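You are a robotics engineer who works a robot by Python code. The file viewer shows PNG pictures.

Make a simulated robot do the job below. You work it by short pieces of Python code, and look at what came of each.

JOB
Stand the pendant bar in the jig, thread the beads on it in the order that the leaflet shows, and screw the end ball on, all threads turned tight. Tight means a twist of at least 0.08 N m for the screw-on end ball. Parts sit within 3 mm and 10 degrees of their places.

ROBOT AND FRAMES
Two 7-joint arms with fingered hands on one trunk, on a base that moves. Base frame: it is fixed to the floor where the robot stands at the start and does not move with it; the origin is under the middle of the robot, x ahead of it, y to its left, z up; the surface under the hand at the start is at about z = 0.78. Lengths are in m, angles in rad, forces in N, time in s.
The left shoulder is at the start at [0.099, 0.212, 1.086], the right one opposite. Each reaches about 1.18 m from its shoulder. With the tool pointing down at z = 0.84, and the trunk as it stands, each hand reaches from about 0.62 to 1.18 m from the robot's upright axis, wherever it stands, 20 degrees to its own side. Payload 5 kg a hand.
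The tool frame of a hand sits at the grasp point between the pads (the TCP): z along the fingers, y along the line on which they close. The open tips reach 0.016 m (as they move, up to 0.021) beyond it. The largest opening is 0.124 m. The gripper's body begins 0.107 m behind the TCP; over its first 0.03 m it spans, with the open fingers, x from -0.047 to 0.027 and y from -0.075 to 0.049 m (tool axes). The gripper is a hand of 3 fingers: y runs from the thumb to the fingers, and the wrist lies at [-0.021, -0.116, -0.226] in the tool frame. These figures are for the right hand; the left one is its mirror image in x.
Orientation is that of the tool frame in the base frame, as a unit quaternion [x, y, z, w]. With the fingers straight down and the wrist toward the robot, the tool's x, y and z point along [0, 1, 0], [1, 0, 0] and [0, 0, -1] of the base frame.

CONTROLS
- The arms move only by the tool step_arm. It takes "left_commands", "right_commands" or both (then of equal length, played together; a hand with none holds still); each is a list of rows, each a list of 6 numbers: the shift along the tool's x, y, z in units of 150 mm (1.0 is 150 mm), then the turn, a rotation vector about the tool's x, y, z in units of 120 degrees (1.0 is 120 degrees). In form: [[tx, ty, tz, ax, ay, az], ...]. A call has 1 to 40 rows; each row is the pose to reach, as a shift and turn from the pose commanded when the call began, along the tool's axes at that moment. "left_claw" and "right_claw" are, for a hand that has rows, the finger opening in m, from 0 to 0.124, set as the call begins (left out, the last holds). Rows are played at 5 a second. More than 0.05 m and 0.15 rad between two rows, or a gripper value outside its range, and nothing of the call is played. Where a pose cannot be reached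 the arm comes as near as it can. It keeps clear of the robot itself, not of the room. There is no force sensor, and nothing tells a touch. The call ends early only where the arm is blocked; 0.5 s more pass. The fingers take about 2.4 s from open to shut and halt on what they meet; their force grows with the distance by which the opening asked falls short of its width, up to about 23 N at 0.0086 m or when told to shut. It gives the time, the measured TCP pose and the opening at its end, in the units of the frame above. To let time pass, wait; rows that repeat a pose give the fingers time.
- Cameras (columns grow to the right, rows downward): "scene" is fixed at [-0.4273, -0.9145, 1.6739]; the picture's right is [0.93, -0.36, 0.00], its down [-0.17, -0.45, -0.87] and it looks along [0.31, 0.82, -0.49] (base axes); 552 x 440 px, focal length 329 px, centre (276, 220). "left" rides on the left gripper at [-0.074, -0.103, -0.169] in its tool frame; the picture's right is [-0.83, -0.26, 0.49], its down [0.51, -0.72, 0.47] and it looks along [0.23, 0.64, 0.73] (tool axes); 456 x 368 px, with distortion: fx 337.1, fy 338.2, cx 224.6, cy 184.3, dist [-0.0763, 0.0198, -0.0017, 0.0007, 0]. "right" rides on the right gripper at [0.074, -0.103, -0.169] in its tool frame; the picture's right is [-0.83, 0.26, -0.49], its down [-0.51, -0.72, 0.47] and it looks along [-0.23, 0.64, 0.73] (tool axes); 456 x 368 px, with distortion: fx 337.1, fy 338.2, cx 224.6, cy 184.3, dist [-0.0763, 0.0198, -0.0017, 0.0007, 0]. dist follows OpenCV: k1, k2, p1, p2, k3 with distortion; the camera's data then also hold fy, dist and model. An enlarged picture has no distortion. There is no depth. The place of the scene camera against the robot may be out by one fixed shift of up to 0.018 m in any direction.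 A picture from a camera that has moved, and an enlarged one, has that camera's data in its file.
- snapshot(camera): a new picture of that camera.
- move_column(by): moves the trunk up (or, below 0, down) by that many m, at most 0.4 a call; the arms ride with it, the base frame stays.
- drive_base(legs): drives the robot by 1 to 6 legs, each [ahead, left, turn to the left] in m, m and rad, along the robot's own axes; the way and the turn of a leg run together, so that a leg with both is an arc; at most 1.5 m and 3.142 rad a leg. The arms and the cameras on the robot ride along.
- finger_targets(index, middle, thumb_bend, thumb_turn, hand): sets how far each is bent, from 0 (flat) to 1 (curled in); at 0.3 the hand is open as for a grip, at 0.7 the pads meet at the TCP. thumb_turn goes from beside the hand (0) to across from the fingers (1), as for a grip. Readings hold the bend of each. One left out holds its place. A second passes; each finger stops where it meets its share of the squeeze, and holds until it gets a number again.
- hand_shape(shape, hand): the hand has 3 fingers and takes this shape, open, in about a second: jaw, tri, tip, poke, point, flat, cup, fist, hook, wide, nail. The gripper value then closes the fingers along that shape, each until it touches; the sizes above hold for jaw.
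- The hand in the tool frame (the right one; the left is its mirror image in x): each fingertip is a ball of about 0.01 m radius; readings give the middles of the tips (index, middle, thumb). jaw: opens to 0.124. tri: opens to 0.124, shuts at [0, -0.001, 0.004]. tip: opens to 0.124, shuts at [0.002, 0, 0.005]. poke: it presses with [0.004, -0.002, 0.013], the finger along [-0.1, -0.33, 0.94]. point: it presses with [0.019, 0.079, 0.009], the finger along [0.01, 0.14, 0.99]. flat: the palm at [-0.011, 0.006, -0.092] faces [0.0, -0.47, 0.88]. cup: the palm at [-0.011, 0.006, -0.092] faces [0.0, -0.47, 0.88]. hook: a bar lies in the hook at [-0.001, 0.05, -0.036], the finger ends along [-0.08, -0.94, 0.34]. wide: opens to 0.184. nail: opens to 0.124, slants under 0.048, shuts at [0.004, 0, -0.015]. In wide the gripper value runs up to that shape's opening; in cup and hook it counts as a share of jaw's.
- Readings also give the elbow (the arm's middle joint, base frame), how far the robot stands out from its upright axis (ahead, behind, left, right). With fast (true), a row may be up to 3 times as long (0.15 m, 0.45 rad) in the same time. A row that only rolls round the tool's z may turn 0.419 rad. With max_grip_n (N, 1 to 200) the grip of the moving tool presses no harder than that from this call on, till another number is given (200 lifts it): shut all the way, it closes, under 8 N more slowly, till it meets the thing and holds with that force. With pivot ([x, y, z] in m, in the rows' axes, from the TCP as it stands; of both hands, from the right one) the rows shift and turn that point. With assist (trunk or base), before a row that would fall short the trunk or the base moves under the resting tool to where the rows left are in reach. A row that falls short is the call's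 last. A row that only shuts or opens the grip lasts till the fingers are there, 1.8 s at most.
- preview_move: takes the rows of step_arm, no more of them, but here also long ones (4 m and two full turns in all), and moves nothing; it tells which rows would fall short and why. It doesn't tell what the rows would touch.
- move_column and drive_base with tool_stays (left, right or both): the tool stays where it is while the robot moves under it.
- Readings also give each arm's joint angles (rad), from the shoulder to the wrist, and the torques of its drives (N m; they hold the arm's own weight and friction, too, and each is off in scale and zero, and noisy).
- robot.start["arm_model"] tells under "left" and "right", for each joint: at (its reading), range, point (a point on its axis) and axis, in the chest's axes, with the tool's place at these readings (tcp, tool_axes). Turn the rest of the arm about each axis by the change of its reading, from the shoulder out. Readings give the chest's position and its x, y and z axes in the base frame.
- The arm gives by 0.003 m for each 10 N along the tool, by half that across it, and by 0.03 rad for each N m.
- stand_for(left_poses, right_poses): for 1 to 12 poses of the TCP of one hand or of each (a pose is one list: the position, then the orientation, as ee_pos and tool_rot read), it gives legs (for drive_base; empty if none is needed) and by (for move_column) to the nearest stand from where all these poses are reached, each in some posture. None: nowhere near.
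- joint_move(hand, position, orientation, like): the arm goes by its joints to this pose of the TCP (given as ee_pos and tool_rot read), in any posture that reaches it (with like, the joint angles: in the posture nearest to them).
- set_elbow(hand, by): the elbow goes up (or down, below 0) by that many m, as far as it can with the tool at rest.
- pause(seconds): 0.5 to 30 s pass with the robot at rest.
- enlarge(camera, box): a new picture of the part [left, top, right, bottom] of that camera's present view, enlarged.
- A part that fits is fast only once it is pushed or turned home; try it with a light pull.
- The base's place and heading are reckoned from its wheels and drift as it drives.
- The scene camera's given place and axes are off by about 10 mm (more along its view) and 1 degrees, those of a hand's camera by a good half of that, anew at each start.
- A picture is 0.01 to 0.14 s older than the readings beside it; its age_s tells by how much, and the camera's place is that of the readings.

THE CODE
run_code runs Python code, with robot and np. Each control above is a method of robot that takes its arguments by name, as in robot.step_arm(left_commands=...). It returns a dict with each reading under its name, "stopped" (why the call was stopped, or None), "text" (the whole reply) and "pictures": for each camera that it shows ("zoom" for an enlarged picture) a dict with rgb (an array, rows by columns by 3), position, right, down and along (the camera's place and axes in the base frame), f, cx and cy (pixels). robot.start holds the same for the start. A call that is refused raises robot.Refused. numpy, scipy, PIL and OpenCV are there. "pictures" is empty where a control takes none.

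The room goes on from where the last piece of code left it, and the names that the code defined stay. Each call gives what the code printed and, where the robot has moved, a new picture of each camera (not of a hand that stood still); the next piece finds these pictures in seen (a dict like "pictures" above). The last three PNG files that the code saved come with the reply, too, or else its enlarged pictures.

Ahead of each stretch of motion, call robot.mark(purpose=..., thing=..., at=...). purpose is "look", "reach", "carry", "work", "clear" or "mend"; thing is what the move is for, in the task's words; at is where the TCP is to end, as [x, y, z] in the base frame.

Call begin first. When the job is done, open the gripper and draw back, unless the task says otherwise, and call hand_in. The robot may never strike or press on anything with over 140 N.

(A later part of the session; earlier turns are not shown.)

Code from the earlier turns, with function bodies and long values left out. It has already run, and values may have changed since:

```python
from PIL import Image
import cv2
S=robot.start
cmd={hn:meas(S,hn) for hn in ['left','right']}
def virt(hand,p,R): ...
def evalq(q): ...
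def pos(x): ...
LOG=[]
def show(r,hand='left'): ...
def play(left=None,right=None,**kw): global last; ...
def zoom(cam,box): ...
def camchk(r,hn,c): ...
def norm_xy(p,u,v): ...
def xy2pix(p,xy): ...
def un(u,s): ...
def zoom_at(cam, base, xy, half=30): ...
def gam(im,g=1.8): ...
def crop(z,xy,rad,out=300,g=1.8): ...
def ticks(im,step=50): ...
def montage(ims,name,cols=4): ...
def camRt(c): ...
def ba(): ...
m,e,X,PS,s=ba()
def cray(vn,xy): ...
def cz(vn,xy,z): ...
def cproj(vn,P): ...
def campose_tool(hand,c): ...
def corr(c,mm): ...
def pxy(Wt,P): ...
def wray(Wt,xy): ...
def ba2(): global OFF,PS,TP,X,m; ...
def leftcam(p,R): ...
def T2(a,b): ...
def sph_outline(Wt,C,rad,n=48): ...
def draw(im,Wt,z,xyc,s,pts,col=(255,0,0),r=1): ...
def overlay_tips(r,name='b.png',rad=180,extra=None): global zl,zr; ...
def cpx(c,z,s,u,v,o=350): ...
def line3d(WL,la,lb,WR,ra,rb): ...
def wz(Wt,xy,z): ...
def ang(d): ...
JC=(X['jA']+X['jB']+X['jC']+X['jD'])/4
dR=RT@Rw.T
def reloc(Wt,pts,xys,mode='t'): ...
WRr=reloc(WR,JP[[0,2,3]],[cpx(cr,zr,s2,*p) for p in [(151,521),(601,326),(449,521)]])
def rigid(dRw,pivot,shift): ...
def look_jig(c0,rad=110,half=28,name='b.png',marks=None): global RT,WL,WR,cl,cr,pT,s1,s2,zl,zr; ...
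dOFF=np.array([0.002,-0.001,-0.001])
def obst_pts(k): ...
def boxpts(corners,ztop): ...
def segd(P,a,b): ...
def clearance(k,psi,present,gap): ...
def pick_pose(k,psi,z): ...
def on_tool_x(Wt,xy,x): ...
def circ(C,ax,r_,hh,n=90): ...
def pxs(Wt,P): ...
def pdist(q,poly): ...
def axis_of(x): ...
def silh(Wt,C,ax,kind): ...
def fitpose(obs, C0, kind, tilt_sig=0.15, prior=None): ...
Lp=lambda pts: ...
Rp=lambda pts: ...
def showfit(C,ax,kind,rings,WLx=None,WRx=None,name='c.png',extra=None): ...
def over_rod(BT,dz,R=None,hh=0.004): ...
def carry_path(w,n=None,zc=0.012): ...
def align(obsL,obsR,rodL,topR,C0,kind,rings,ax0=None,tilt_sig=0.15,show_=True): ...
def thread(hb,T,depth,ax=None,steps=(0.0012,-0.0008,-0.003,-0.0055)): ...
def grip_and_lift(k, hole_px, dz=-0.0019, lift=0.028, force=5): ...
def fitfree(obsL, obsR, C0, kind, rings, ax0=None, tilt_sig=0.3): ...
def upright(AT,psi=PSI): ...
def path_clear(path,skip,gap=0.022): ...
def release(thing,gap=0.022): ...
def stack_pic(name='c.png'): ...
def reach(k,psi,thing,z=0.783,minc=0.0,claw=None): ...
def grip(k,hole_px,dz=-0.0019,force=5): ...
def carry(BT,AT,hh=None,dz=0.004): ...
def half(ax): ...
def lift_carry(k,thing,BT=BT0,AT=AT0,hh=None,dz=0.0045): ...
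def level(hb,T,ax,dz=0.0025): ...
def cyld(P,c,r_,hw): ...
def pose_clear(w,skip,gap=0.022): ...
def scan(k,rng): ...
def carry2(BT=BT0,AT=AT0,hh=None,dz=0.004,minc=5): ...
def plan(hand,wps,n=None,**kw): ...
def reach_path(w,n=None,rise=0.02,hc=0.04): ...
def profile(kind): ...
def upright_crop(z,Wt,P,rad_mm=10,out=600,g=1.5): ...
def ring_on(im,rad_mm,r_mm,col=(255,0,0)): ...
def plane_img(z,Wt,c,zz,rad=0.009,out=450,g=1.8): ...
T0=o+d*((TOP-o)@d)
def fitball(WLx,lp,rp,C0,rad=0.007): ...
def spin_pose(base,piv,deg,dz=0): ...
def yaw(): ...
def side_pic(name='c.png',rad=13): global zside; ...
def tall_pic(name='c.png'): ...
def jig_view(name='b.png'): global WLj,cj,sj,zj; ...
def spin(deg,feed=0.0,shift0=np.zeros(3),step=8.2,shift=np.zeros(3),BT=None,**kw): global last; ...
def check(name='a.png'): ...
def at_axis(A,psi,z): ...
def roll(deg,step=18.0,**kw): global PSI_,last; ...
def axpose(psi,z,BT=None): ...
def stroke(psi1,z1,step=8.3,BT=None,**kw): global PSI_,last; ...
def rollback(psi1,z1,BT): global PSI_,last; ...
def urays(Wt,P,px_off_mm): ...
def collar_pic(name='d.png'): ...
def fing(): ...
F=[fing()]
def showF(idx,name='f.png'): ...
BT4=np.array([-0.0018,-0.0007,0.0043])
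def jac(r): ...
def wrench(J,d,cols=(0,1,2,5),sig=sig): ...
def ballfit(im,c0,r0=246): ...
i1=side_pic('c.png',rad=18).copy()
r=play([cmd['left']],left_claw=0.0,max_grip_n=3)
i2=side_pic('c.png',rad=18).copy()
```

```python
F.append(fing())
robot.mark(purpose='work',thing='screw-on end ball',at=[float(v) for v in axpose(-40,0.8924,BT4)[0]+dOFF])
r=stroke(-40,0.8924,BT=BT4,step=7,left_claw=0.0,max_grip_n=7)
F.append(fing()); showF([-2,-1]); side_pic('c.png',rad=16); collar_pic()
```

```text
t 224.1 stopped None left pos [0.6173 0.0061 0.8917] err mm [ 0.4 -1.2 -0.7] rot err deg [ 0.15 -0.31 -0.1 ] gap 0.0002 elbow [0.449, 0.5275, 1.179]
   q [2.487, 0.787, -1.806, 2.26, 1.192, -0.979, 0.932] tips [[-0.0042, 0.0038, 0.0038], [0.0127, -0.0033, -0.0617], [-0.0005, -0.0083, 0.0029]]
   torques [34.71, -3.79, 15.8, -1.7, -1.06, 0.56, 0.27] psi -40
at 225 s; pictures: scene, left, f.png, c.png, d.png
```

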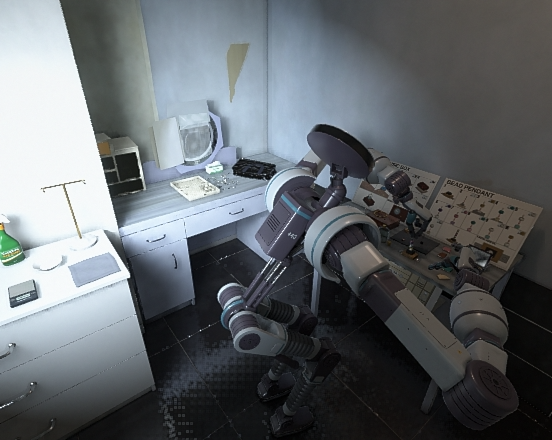

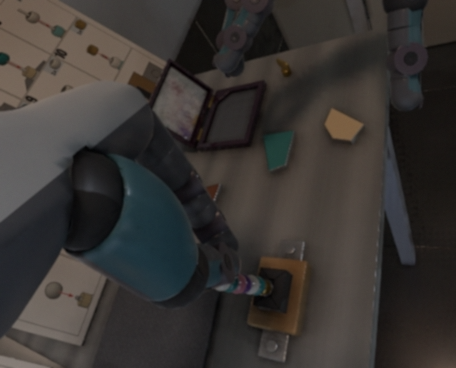

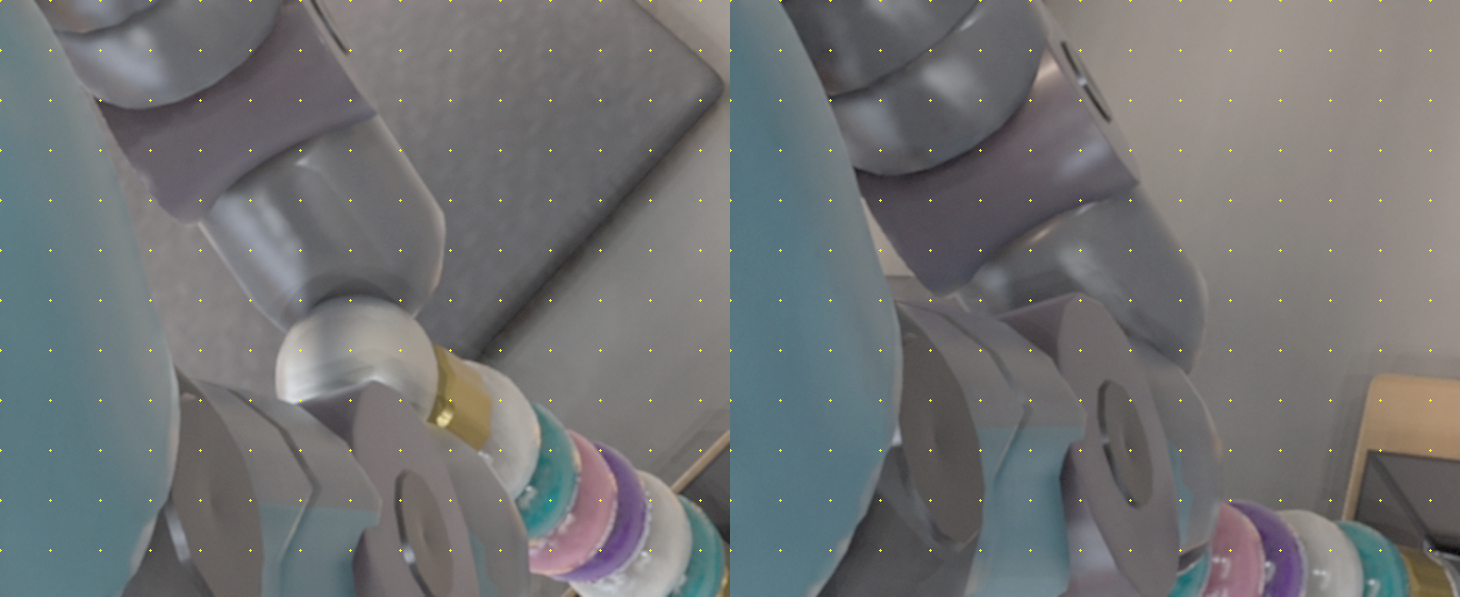

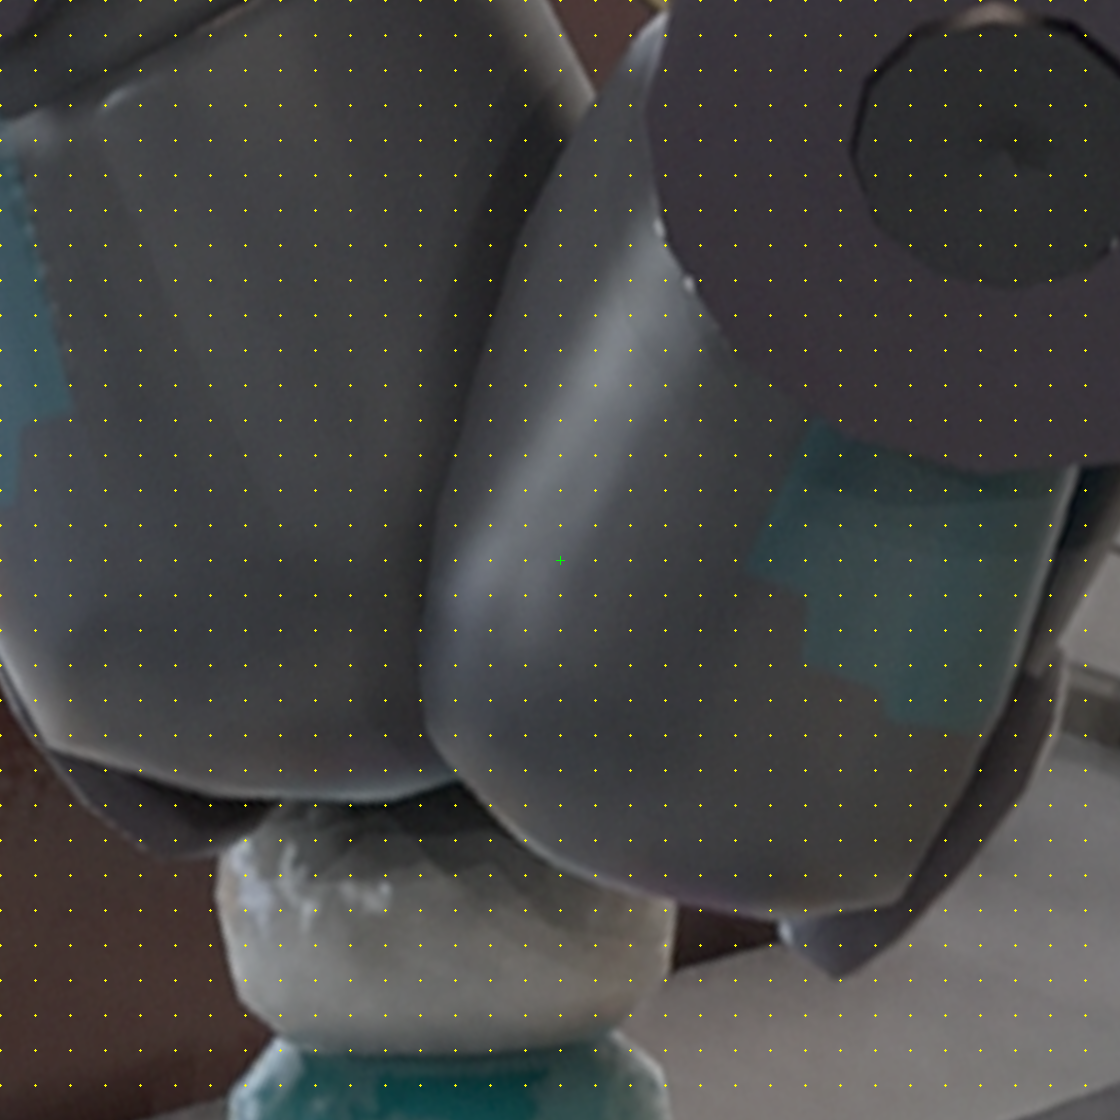

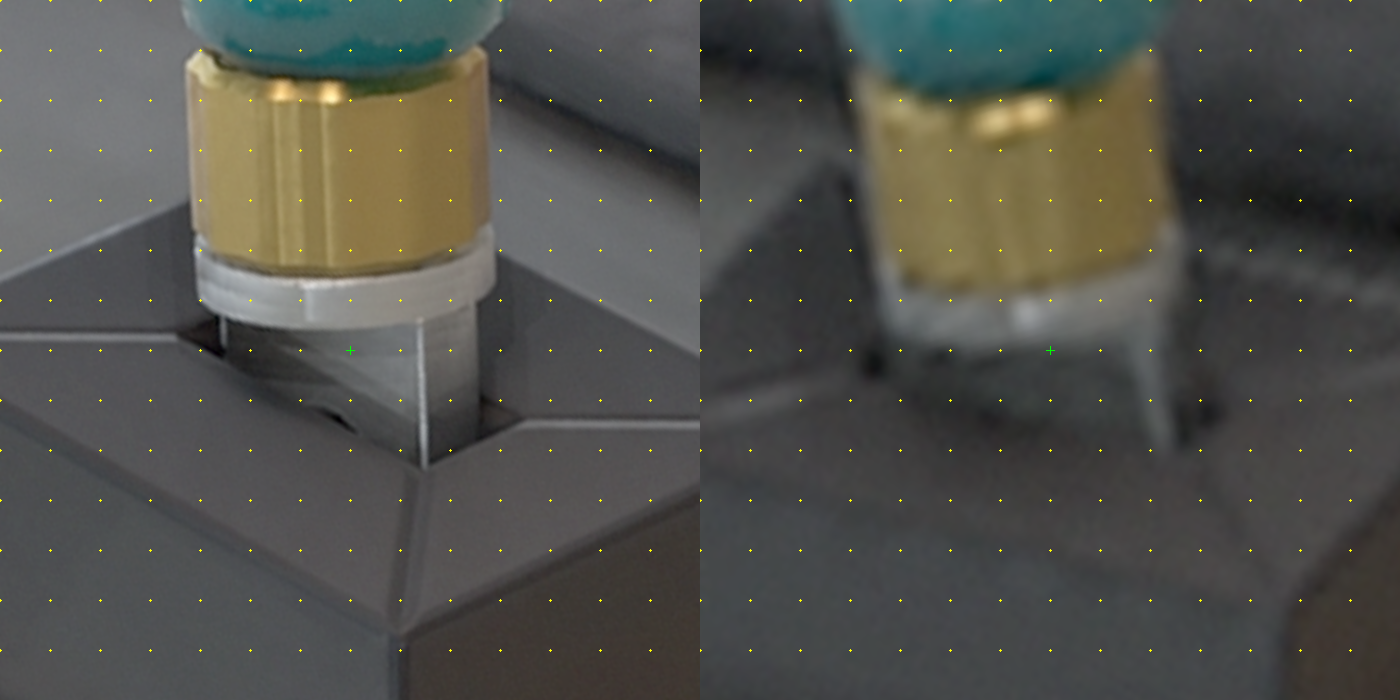

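```python
check('a.png')
z=robot.enlarge(camera='left',box=[190,215,330,328])['pictures']['zoom']
Image.fromarray(ticks(cv2.resize(gam(z['rgb'],1.8),None,fx=2,fy=2,interpolation=cv2.INTER_CUBIC))).save('b.png')
zs=zoom_at('scene',S['pictures']['scene'],cproj('S',T0),20); Image.fromarray(ticks(upright_crop(zs,PS['S'],T0,40,800,1.6),40)).save('e.png')
```

```text
at 225 s; pictures: a.png, b.png, e.png
```

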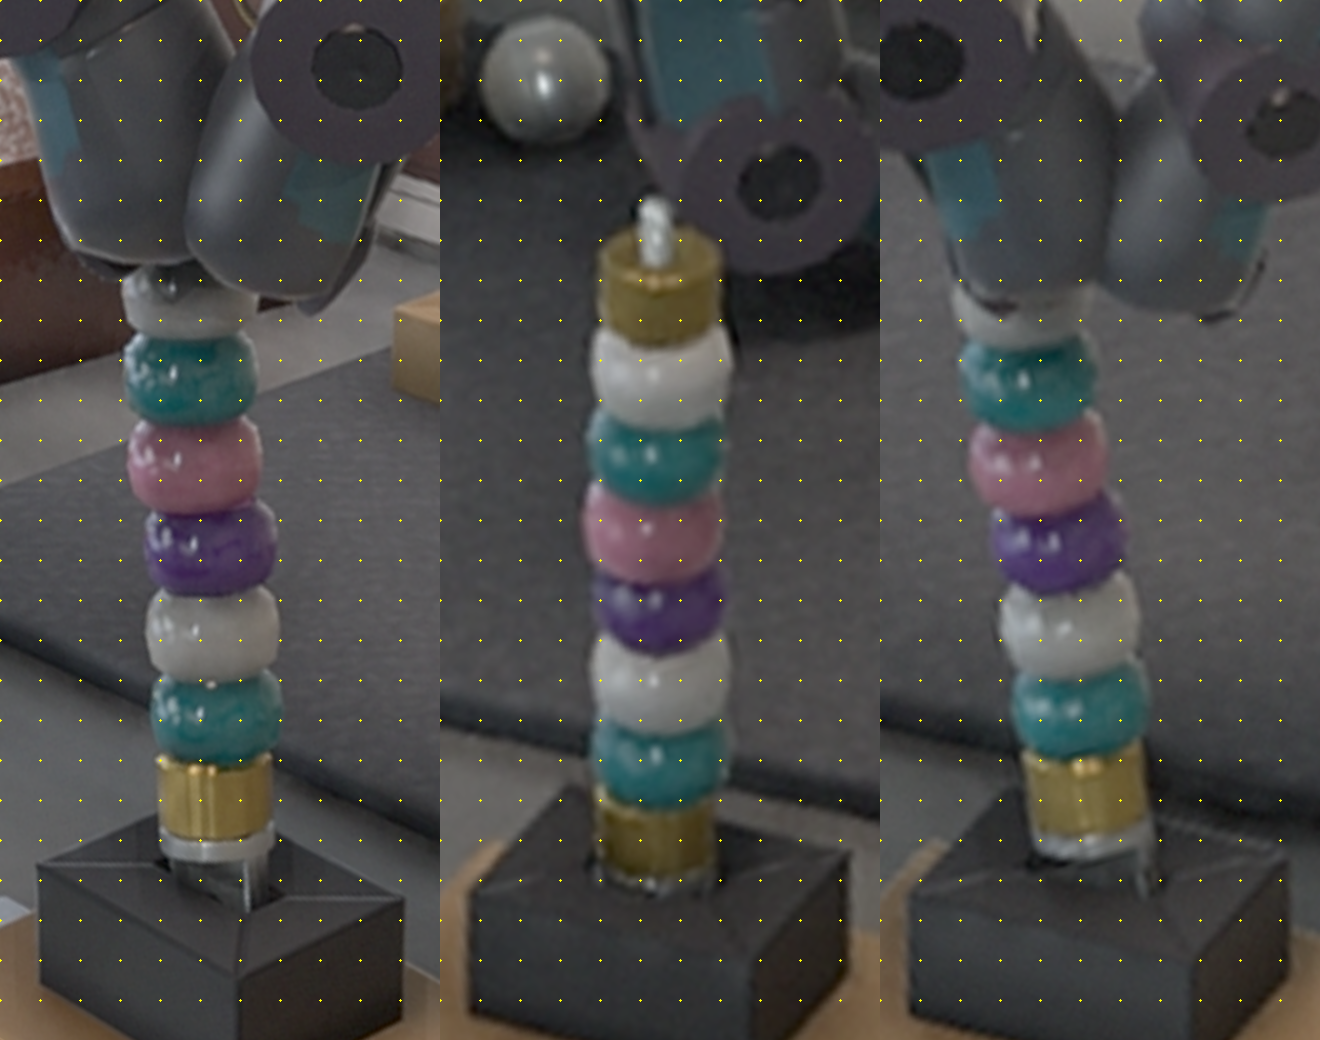

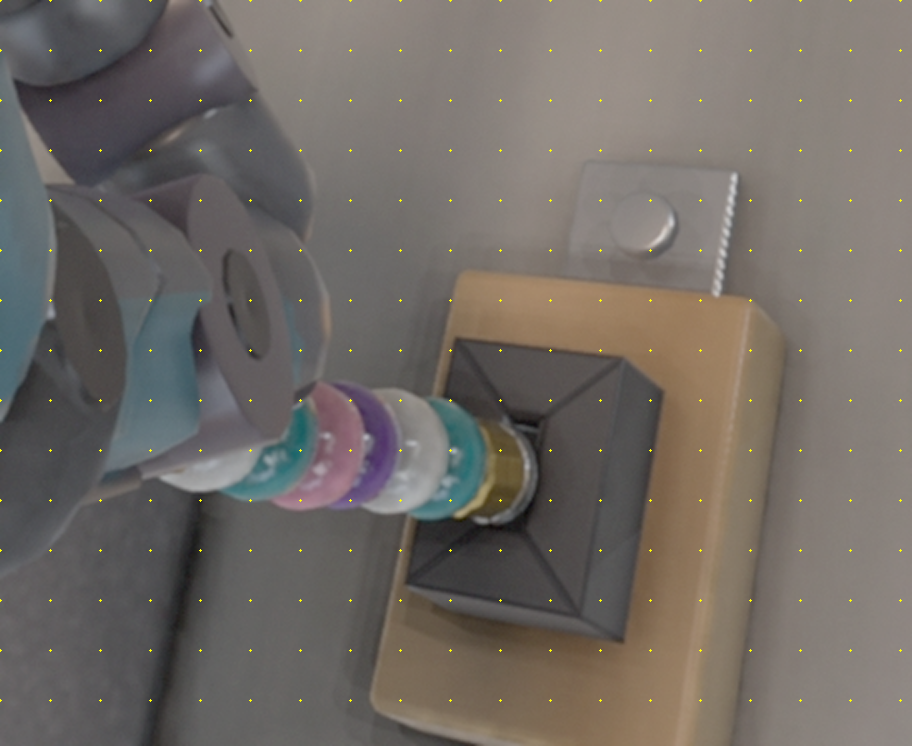

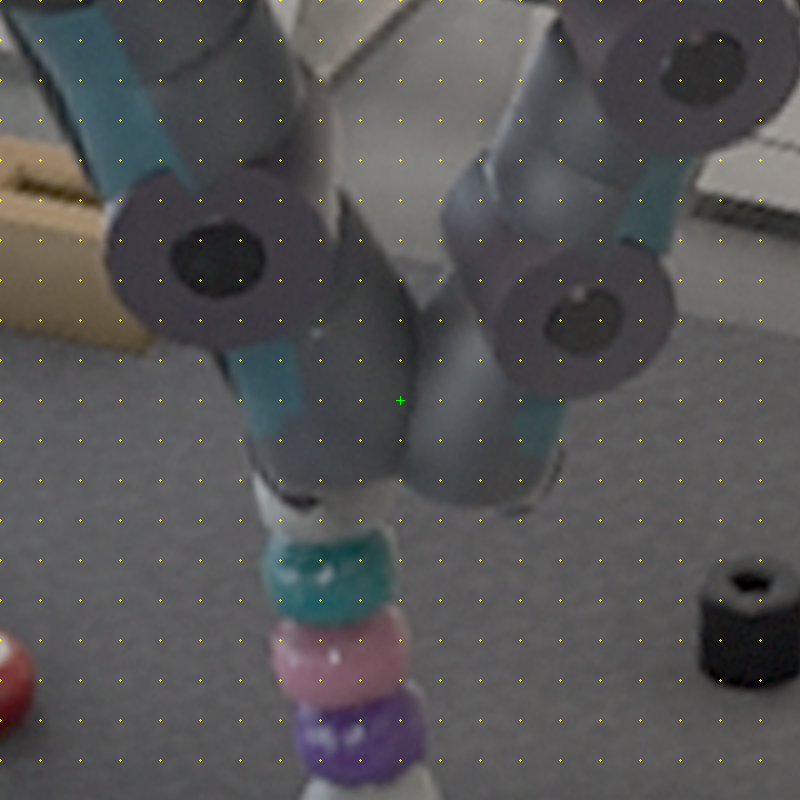

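```python
p0,Ra=cmd['left']; d_=np.array([-0.0034,-0.0165,-0.004])
robot.mark(purpose='mend',thing='pendant bar',at=[float(v) for v in p0+d_+dOFF])
r=play([(p0+d_*u,Ra) for u in (0.08,0.25,0.45,0.65,0.85,1.0)]); print(r['left_joint torques'])
check('a.png'); collar_pic()
```

```text
t 226.6 stopped None left pos [ 0.6148 -0.0092  0.8868] err mm [ 1.3 -0.  -1.6] rot err deg [ 0.05 -0.1   0.05] gap 0.0003 elbow [0.4609, 0.5119, 1.1821]
   q [2.473, 0.749, -1.808, 2.255, 1.162, -0.984, 0.977] tips [[-0.0042, 0.0038, 0.0038], [0.0127, -0.0021, -0.0714], [-0.0002, -0.0087, 0.0033]]
[34.15, -4.21, 16.44, -1.27, -0.98, 0.98, 0.3]
at 227 s; pictures: scene, left, a.png, d.png
```

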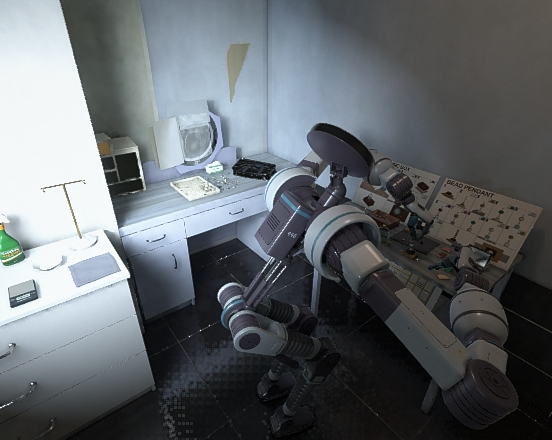

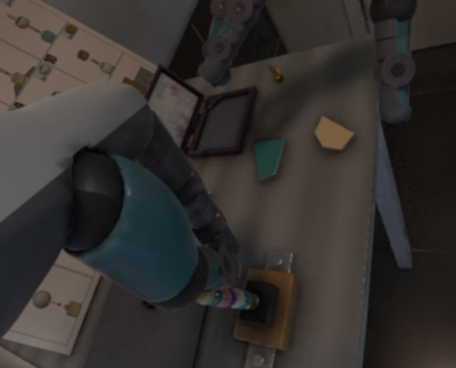

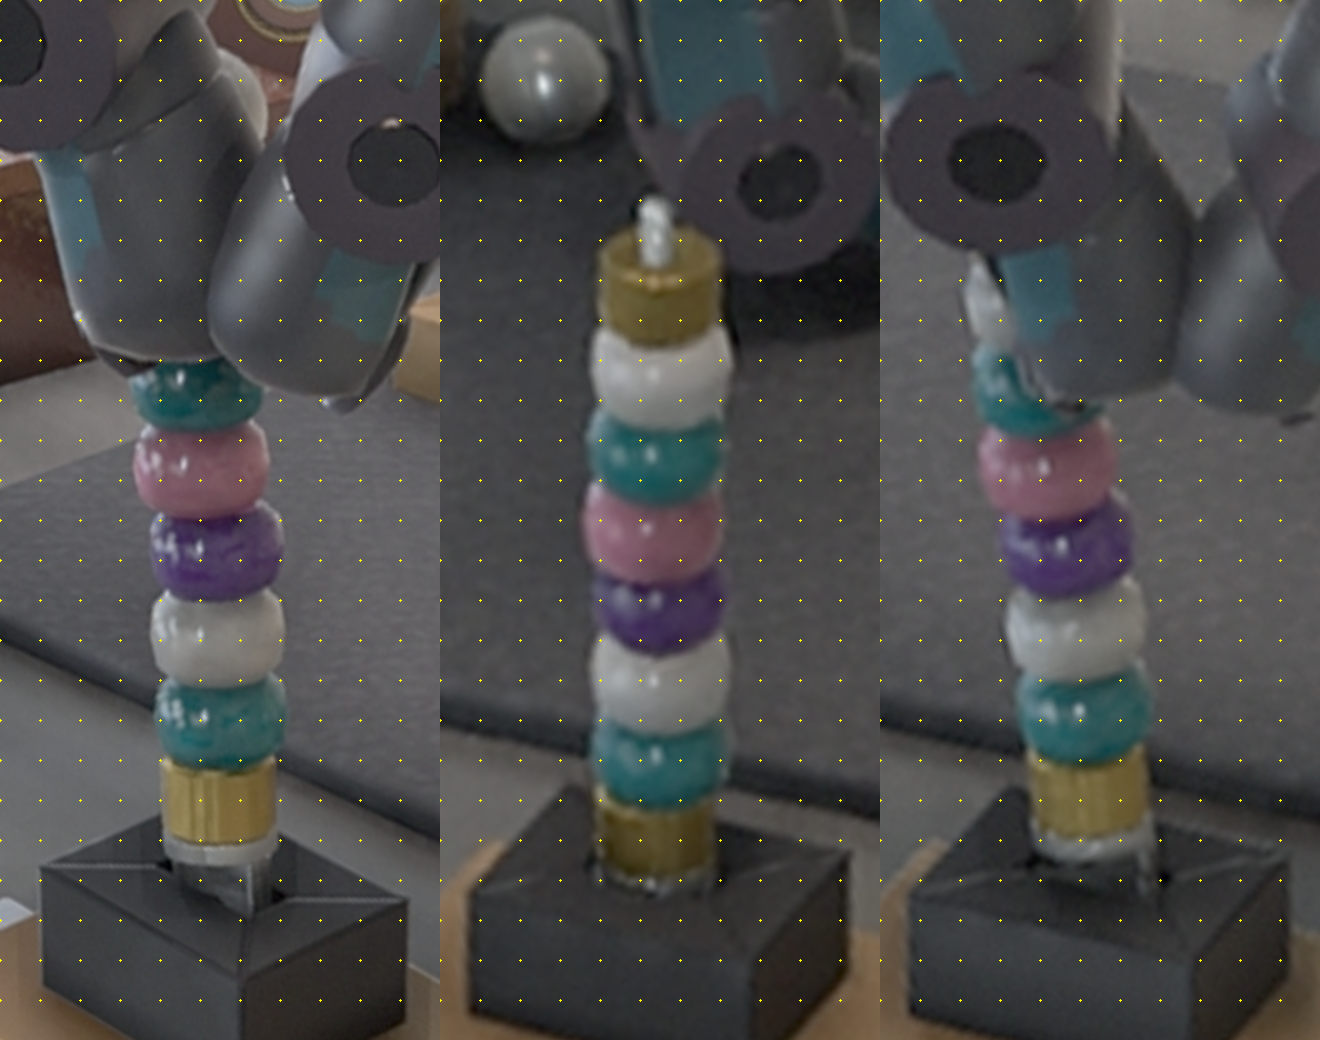

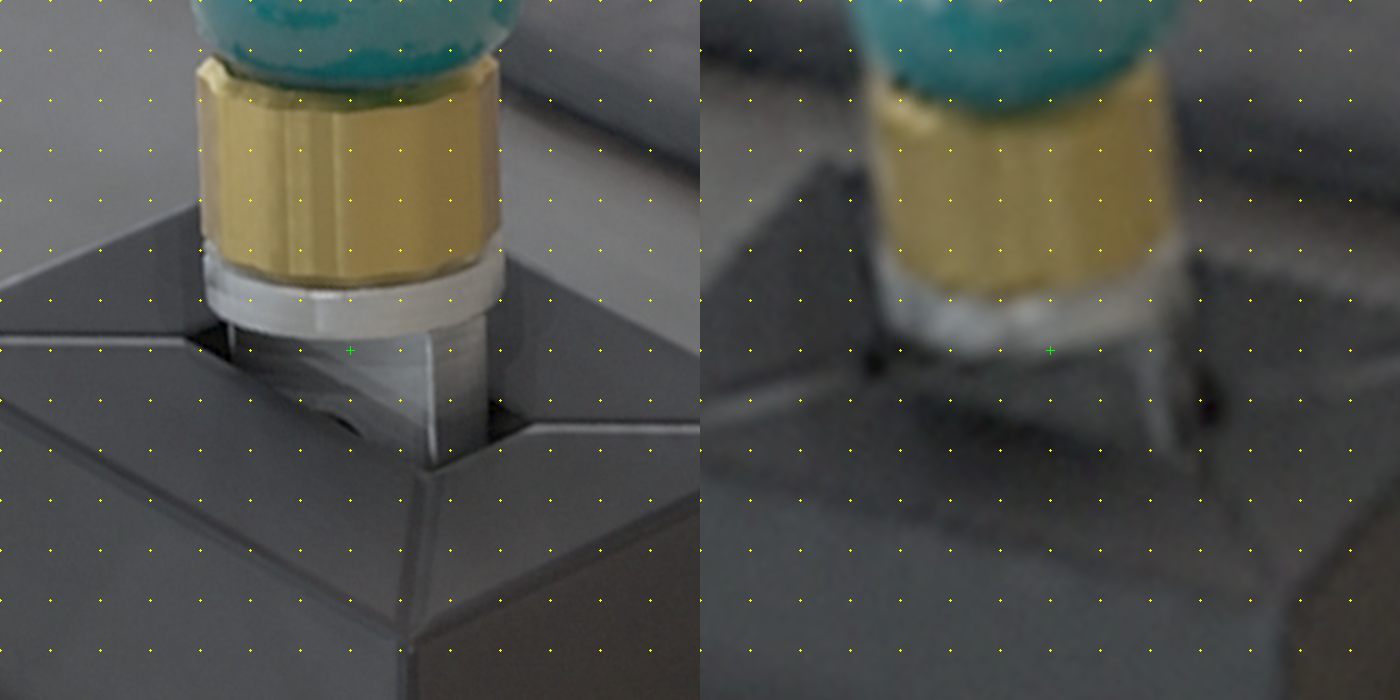

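```python
p0,Ra=cmd['left']
d_=Ra@np.array([0.0,-0.013,0])+np.array([0,0,0.009])
robot.mark(purpose='mend',thing='pendant bar',at=[float(v) for v in p0+d_+dOFF])
r=play([(p0+d_*u,Ra) for u in (0.05,0.2,0.5,0.8,1.0)],left_claw=0.040,max_grip_n=3)
Bg=T0+[0.0045,0.017,0.003]
look_jig(Bg,rad=200,half=36)
zs=zoom_at('scene',S['pictures']['scene'],cproj('S',Bg),12); Image.fromarray(ticks(upright_crop(zs,PS['S'],Bg,15,600,1.6),40)).save('e.png')
```

```text
t 228.9 stopped None left pos [ 0.6046 -0.0018  0.897 ] err mm [ 1.  -1.  -0.4] rot err deg [ 0.05 -0.1   0.05] gap 0.039 elbow [0.4539, 0.5214, 1.1834]
   q [2.485, 0.773, -1.798, 2.283, 1.178, -0.997, 0.974] tips [[-0.0011, 0.0296, 0.0045], [0.0134, -0.0035, -0.0566], [0.0002, -0.0311, 0.0039]]
at 229 s; pictures: scene, left, b.png, e.png
```

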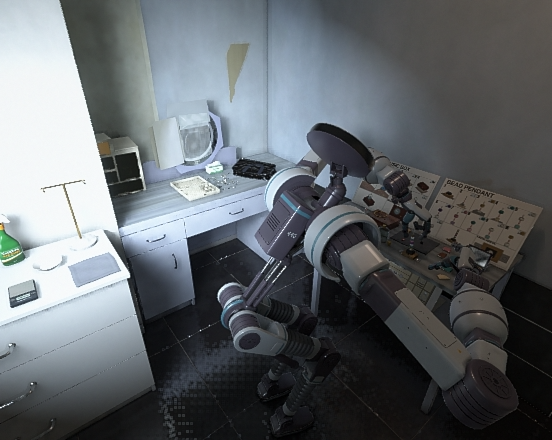

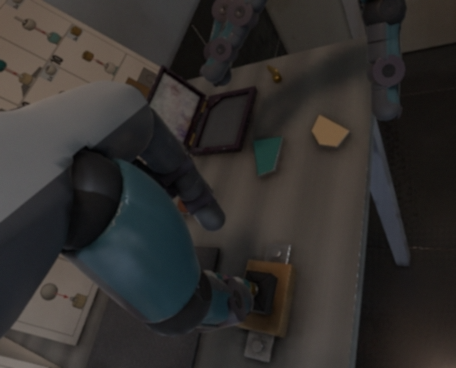

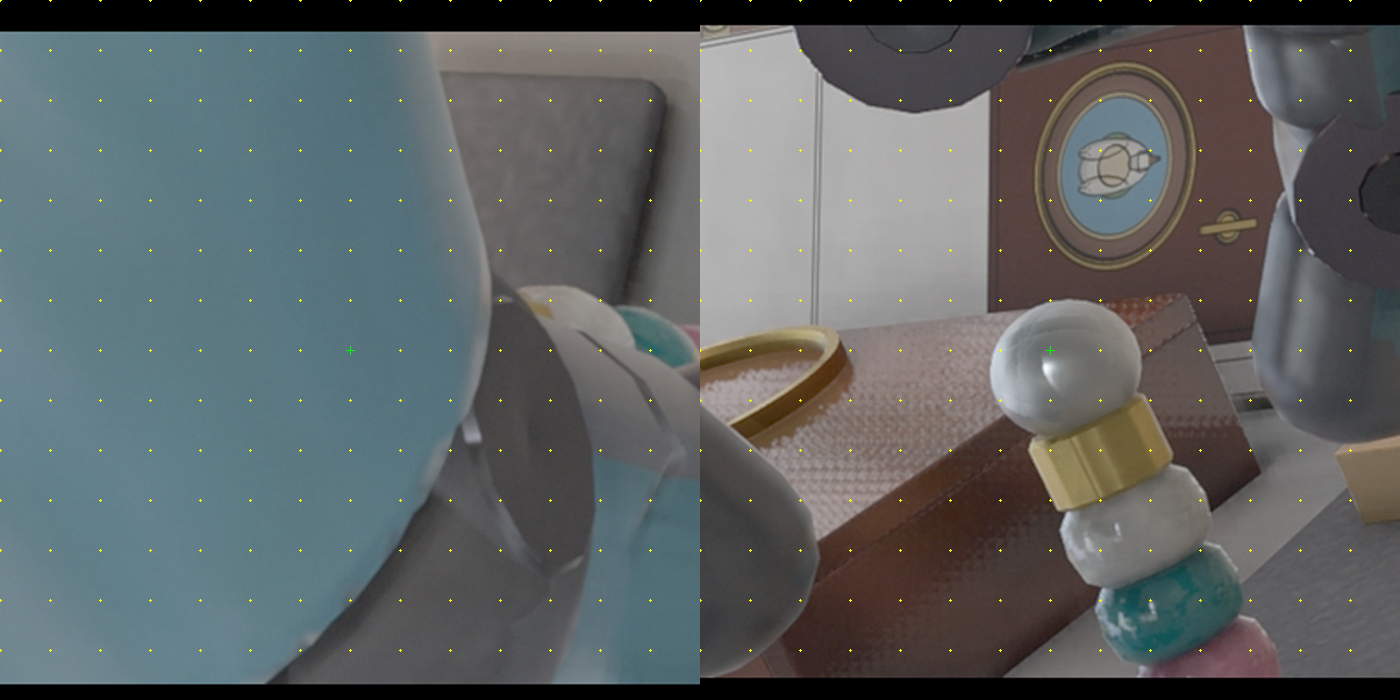

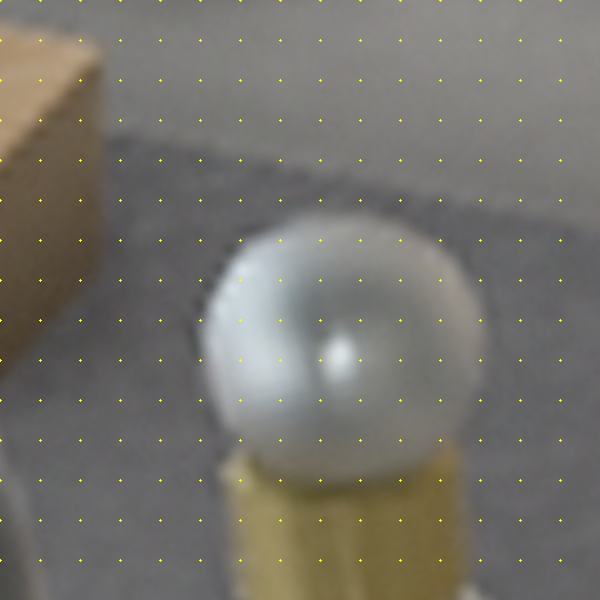

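```python
def uray(Wt,P,dx,dy):
    r_,dn,d=urays(Wt,P,0); Q=np.array(P)+dx/1000*r_+dy/1000*dn; v=Q-Wt[1]; return Wt[1],v/np.linalg.norm(v)
def tri2(rays):
    A=np.zeros((3,3)); b=np.zeros(3)
    for o,d in rays: M=np.eye(3)-np.outer(d,d); A+=M; b+=M@o
    X=np.linalg.solve(A,b); return X,[round(np.linalg.norm(np.cross(X-o,d))*1000,2) for o,d in rays]
up,e=tri2([uray(WRr,T0+[0,0,-0.002],-6/35,-30/35),uray(PS['S'],JC+[0,0,0.042],0.2,-30.7)]); print(up,e)
now,e=tri2([wray(WRr,Rp([(1066-700,367)])[0]),uray(PS['S'],Bg,45/20,50/20)]); print(now,e, now-up)
```

```text
[0.6175 0.0044 0.8884] [np.float64(0.12), np.float64(0.12)]
[ 0.5537 -0.0411  0.9371] [np.float64(4.14), np.float64(4.14)] [-0.0638 -0.0454  0.0487]
at 229 s; pictures: none, as the robot has not moved
```

```python
now,e=tri2([wray(WRr,Rp([(1066,367)])[0]),uray(PS['S'],Bg,45/20,50/20)]); print(now,e, now-up)
Rt=cmd['left'][1]; print('tool',Rt.T@(now-(cmd['left'][0]+dOFF)))
```

```text
[0.6215 0.0183 0.891 ] [np.float64(0.11), np.float64(0.11)] [0.004  0.0139 0.0026]
tool [ 0.0257 -0.0007  0.0054]
at 229 s; pictures: none, as the robot has not moved
```

```python
p0,Ra=cmd['left']
d_=Ra@np.array([0.0275,0.0005,0])+np.array([0,0,-0.0004])
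robot.mark(purpose='mend',thing='pendant bar',at=[float(v) for v in p0+d_+dOFF])
r=play([(p0+d_*u,Ra) for u in (0.15,0.45,0.75,0.93,1.0)],left_claw=0.030)
look_jig(now,rad=200,half=36,marks=[cmd['left'][0]+dOFF+dR@cmd['left'][1]@np.array(t) for t in r['left_fingertips']+[[-0.0018,-0.0012,0.0052]]])
```

```text
t 230.3 stopped None left pos [0.6229 0.0198 0.897 ] err mm [ 1.3 -0.1  0. ] rot err deg [ 0.05 -0.1   0.05] gap 0.0303 elbow [0.4392, 0.5362, 1.181]
   q [2.508, 0.813, -1.815, 2.253, 1.223, -0.965, 0.895] tips [[-0.0007, 0.024, 0.0044], [0.0134, -0.0035, -0.0566], [-0.0003, -0.0258, 0.0039]]
at 230 s; pictures: scene, left, b.png
```

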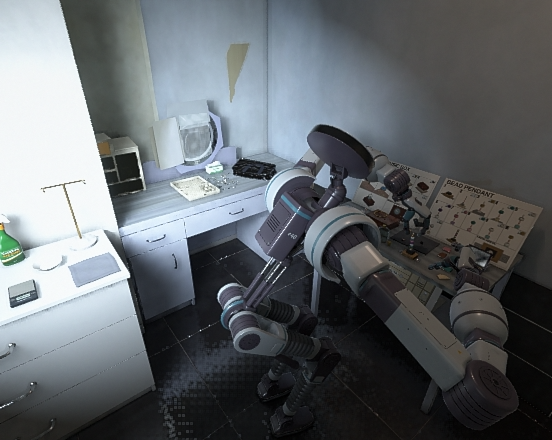

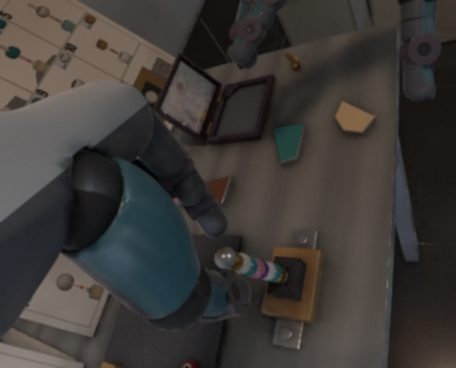

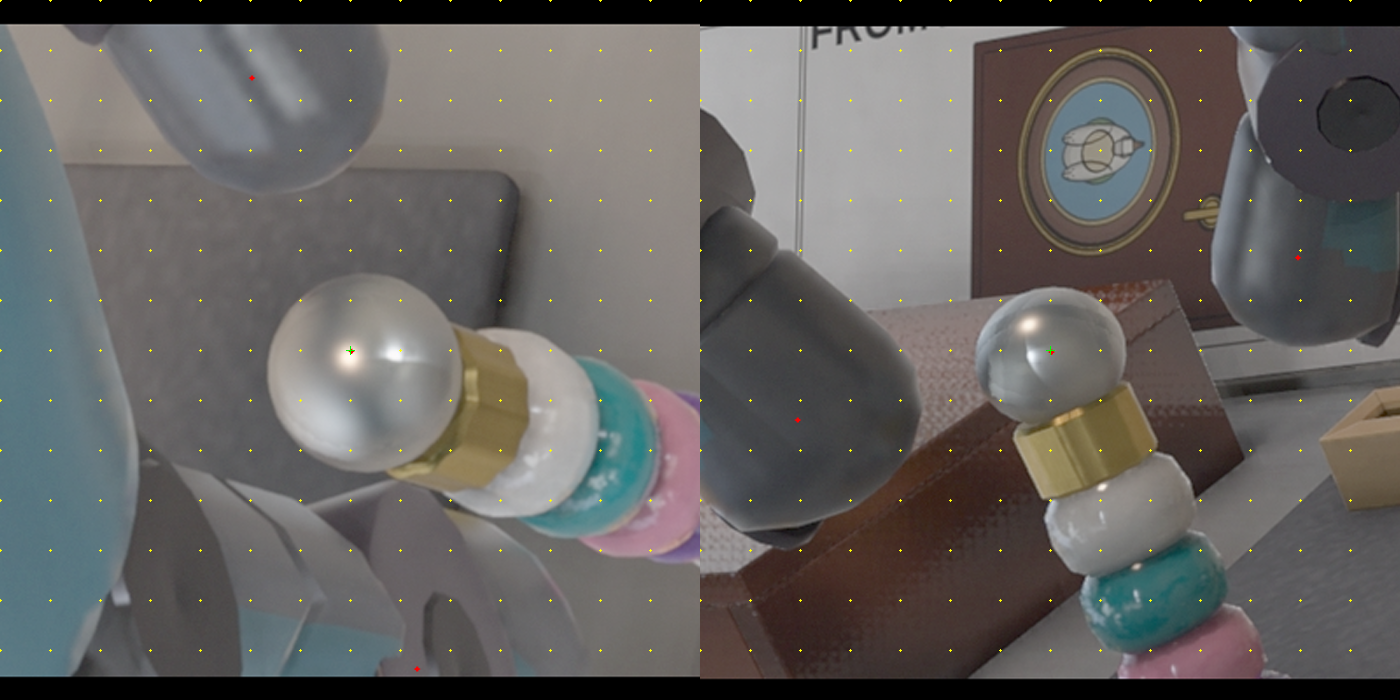

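```python
r=play([cmd['left']],left_claw=0.0,max_grip_n=3); t_=np.array(r['left_fingertips'])
F.append(fing())
if 0.027<t_[0,1]-t_[2,1]<0.035:
    p0,Ra=cmd['left']; pa,_=axpose(-40,p0[2]+0.0005,np.array([-0.0018,-0.0017,0.0055]))
    print('shift',pa-p0)
    robot.mark(purpose='mend',thing='pendant bar',at=[float(v) for v in pa+dOFF])
    r=play([(p0+(pa-p0)*u,Ra) for u in (0.1,0.3,0.55,0.8,0.95,1.0)]); print(r['left_joint torques'])
F.append(fing()); showF([-2,-1]); check('a.png'); collar_pic()
```

```text
t 231.8 stopped None left pos [0.6226 0.0198 0.8969] err mm [ 1.  -0.1 -0.1] rot err deg [ 0.05 -0.1   0.05] gap 0.0118 elbow [0.4392, 0.5362, 1.181]
   q [2.508, 0.813, -1.815, 2.253, 1.223, -0.965, 0.895] tips [[-0.0032, 0.0147, 0.0045], [0.0138, -0.0052, -0.0599], [0.0001, -0.0157, 0.0031]]
shift [-0.0039 -0.0132  0.0005]
t 233.3 stopped None left pos [0.6187 0.0059 0.8974] err mm [ 1.  -0.8 -0.1] rot err deg [ 0.05 -0.1   0.05] gap 0.0106 elbow [0.4479, 0.523, 1.1811]
   q [2.503, 0.784, -1.806, 2.255, 1.21, -0.979, 0.93] tips [[-0.0032, 0.0147, 0.0045], [0.0131, -0.0048, -0.0628], [0.0002, -0.0149, 0.0028]]
[34.51, -3.97, 16.44, -1.28, -0.94, 1.0, 0.27]
at 233 s; pictures: scene, left, f.png, a.png, d.png
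```

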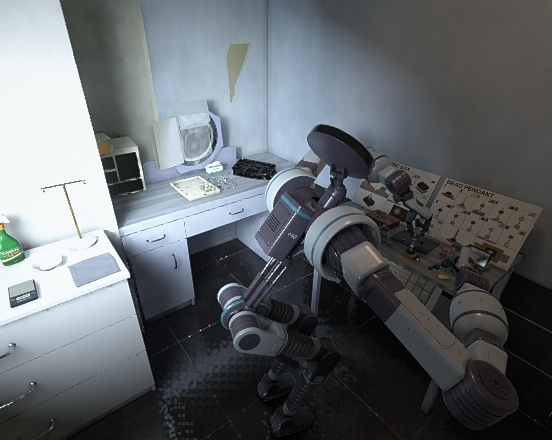

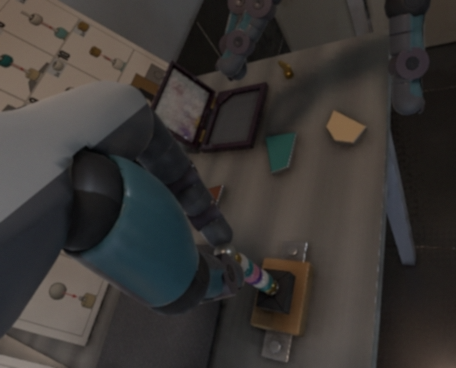

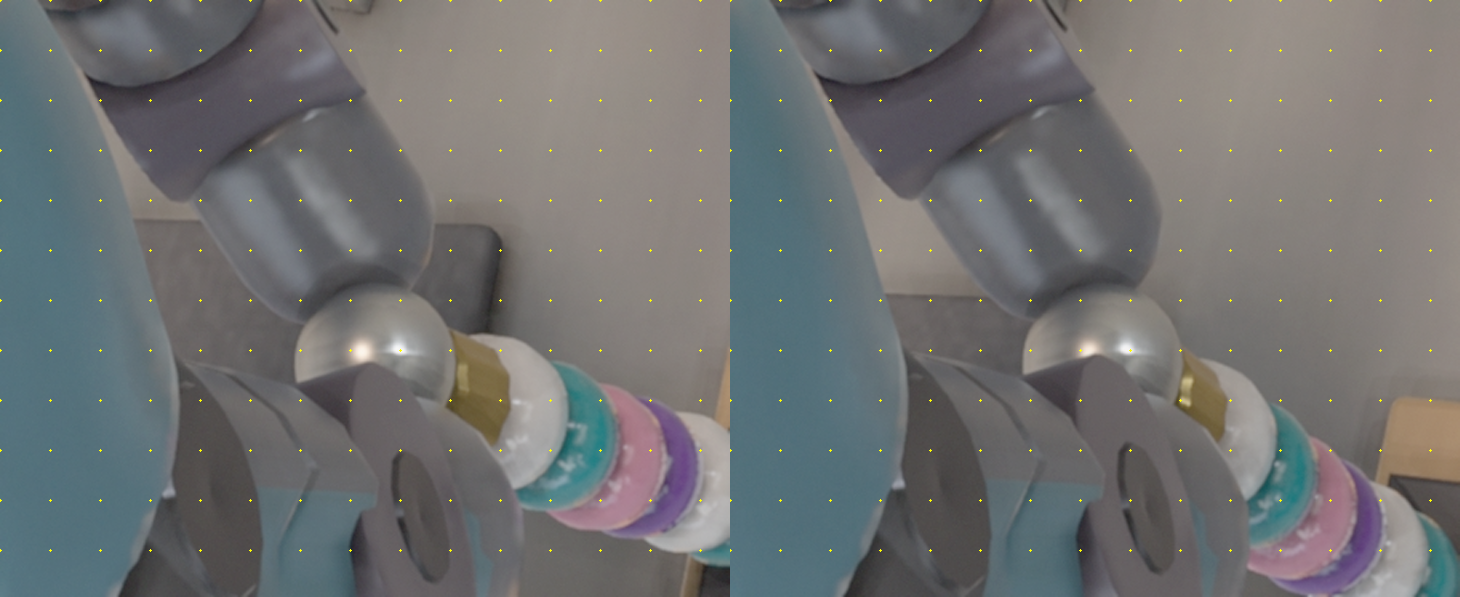

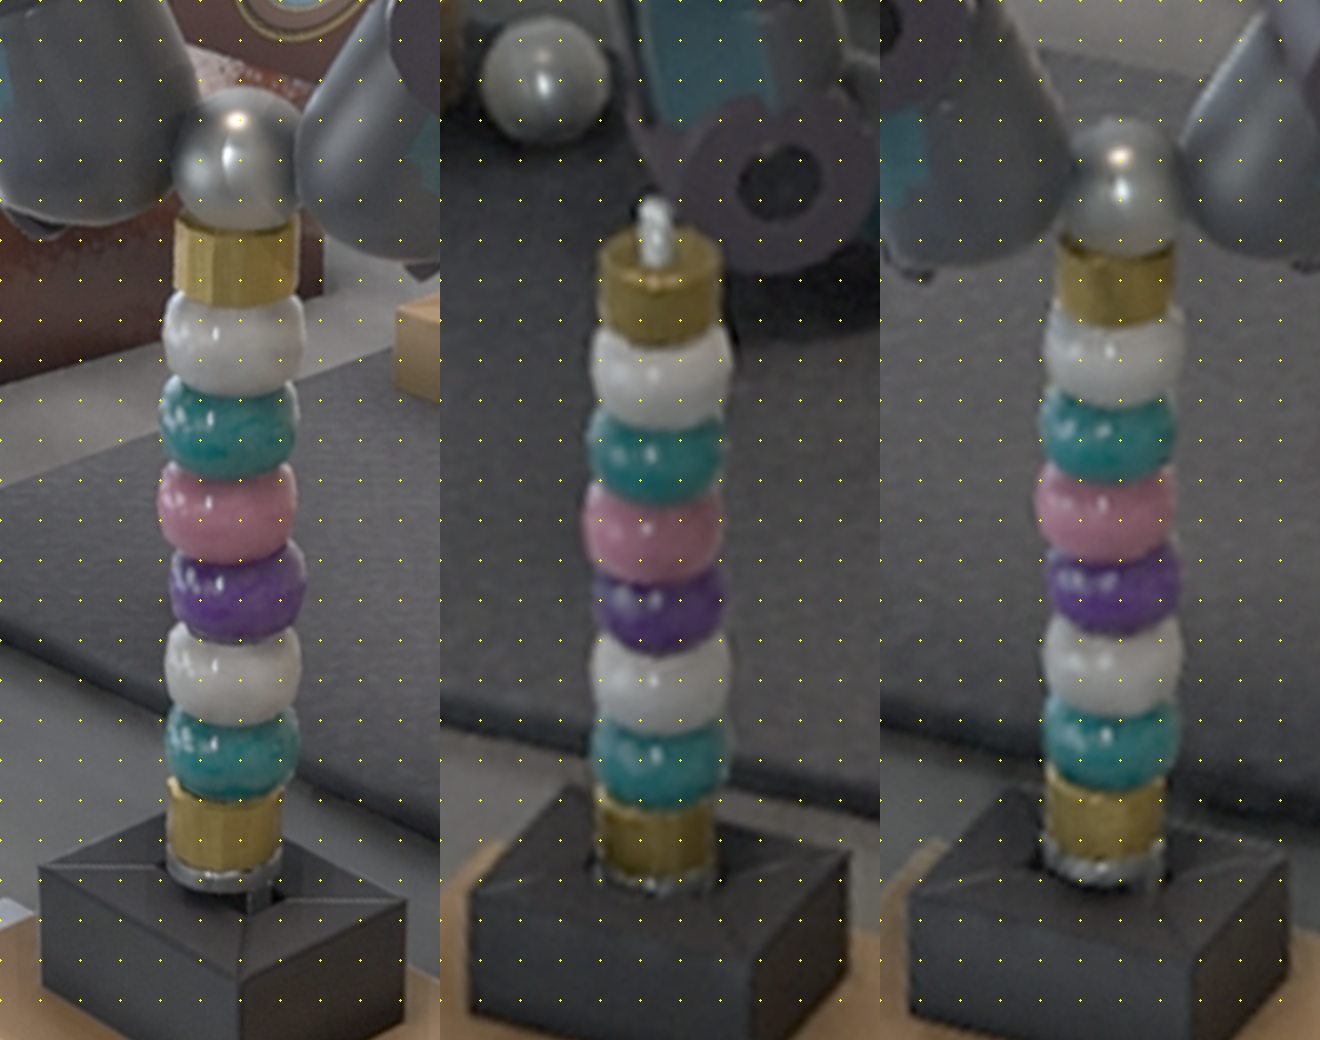

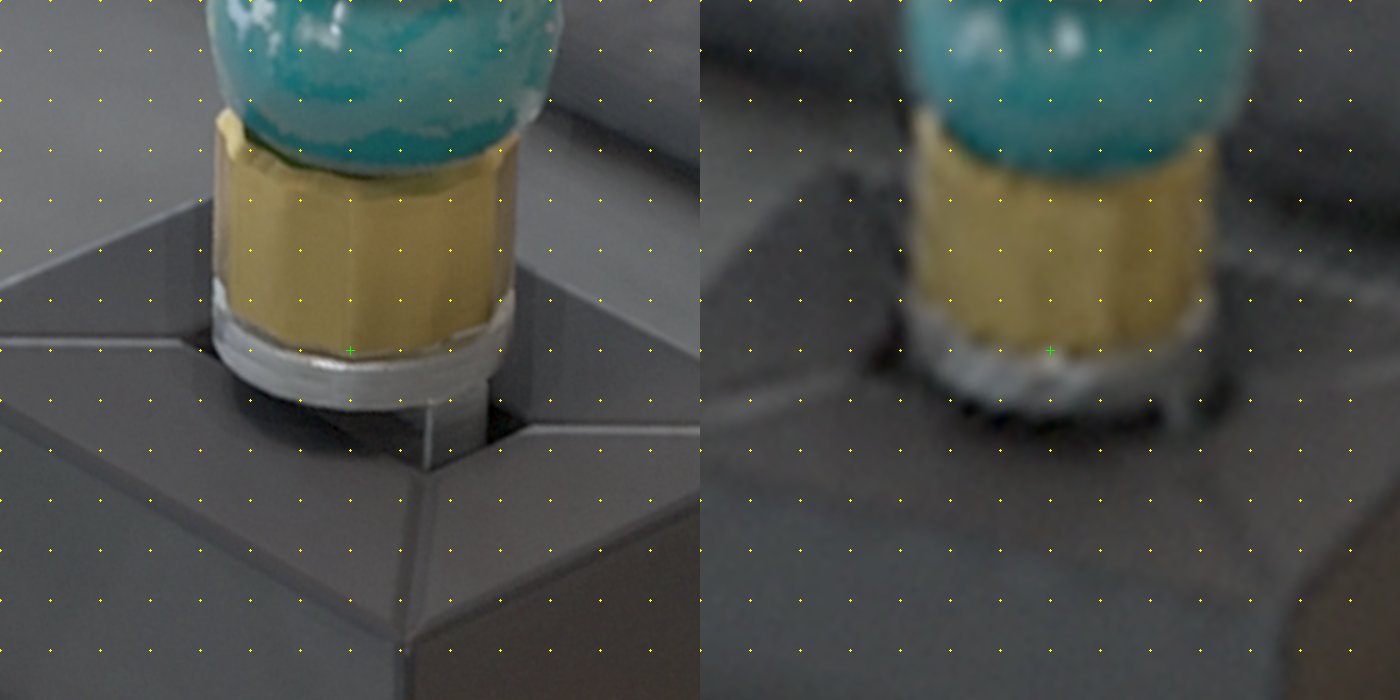

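```python
r_free=r
p0,Ra=cmd['left']; d_=Ra@np.array([0,-0.001,0])+np.array([0,0,-0.0062])
robot.mark(purpose='mend',thing='pendant bar',at=[float(v) for v in p0+d_+dOFF])
r=play([(p0+d_*u,Ra) for u in (0.15,0.35,0.55,0.75,0.9,1.0)]); print(r['left_joint torques'])
J,_=jac(r); print(wrench(J,np.array(r['left_joint torques'])-np.array(r_free['left_joint torques']),cols=(0,1,2)))
F.append(fing()); showF([-2,-1]); side_pic('c.png',rad=16); collar_pic()
```

```text
t 234.6 stopped None left pos [0.6191 0.0078 0.8942] err mm [2.2 0.5 2.9] rot err deg [ 0.1  -0.21  0.05] gap 0.0107 elbow [0.4495, 0.5268, 1.1788]
   q [2.496, 0.789, -1.808, 2.258, 1.199, -0.977, 0.932] tips [[-0.0032, 0.0147, 0.0045], [0.0131, -0.0048, -0.0628], [0.0002, -0.0149, 0.0028]]
[32.38, -3.53, 13.97, -0.77, -0.64, 0.72, 0.2]
(array([-0.2188,  0.0578, -3.9728]), array([0.9757, 0.8005, 1.477 ]), array([-0.03  ,  0.9814, -0.5026,  0.0437,  0.0825,  0.4512, -0.1841]))
at 235 s; pictures: scene, left, f.png, c.png, d.png
```

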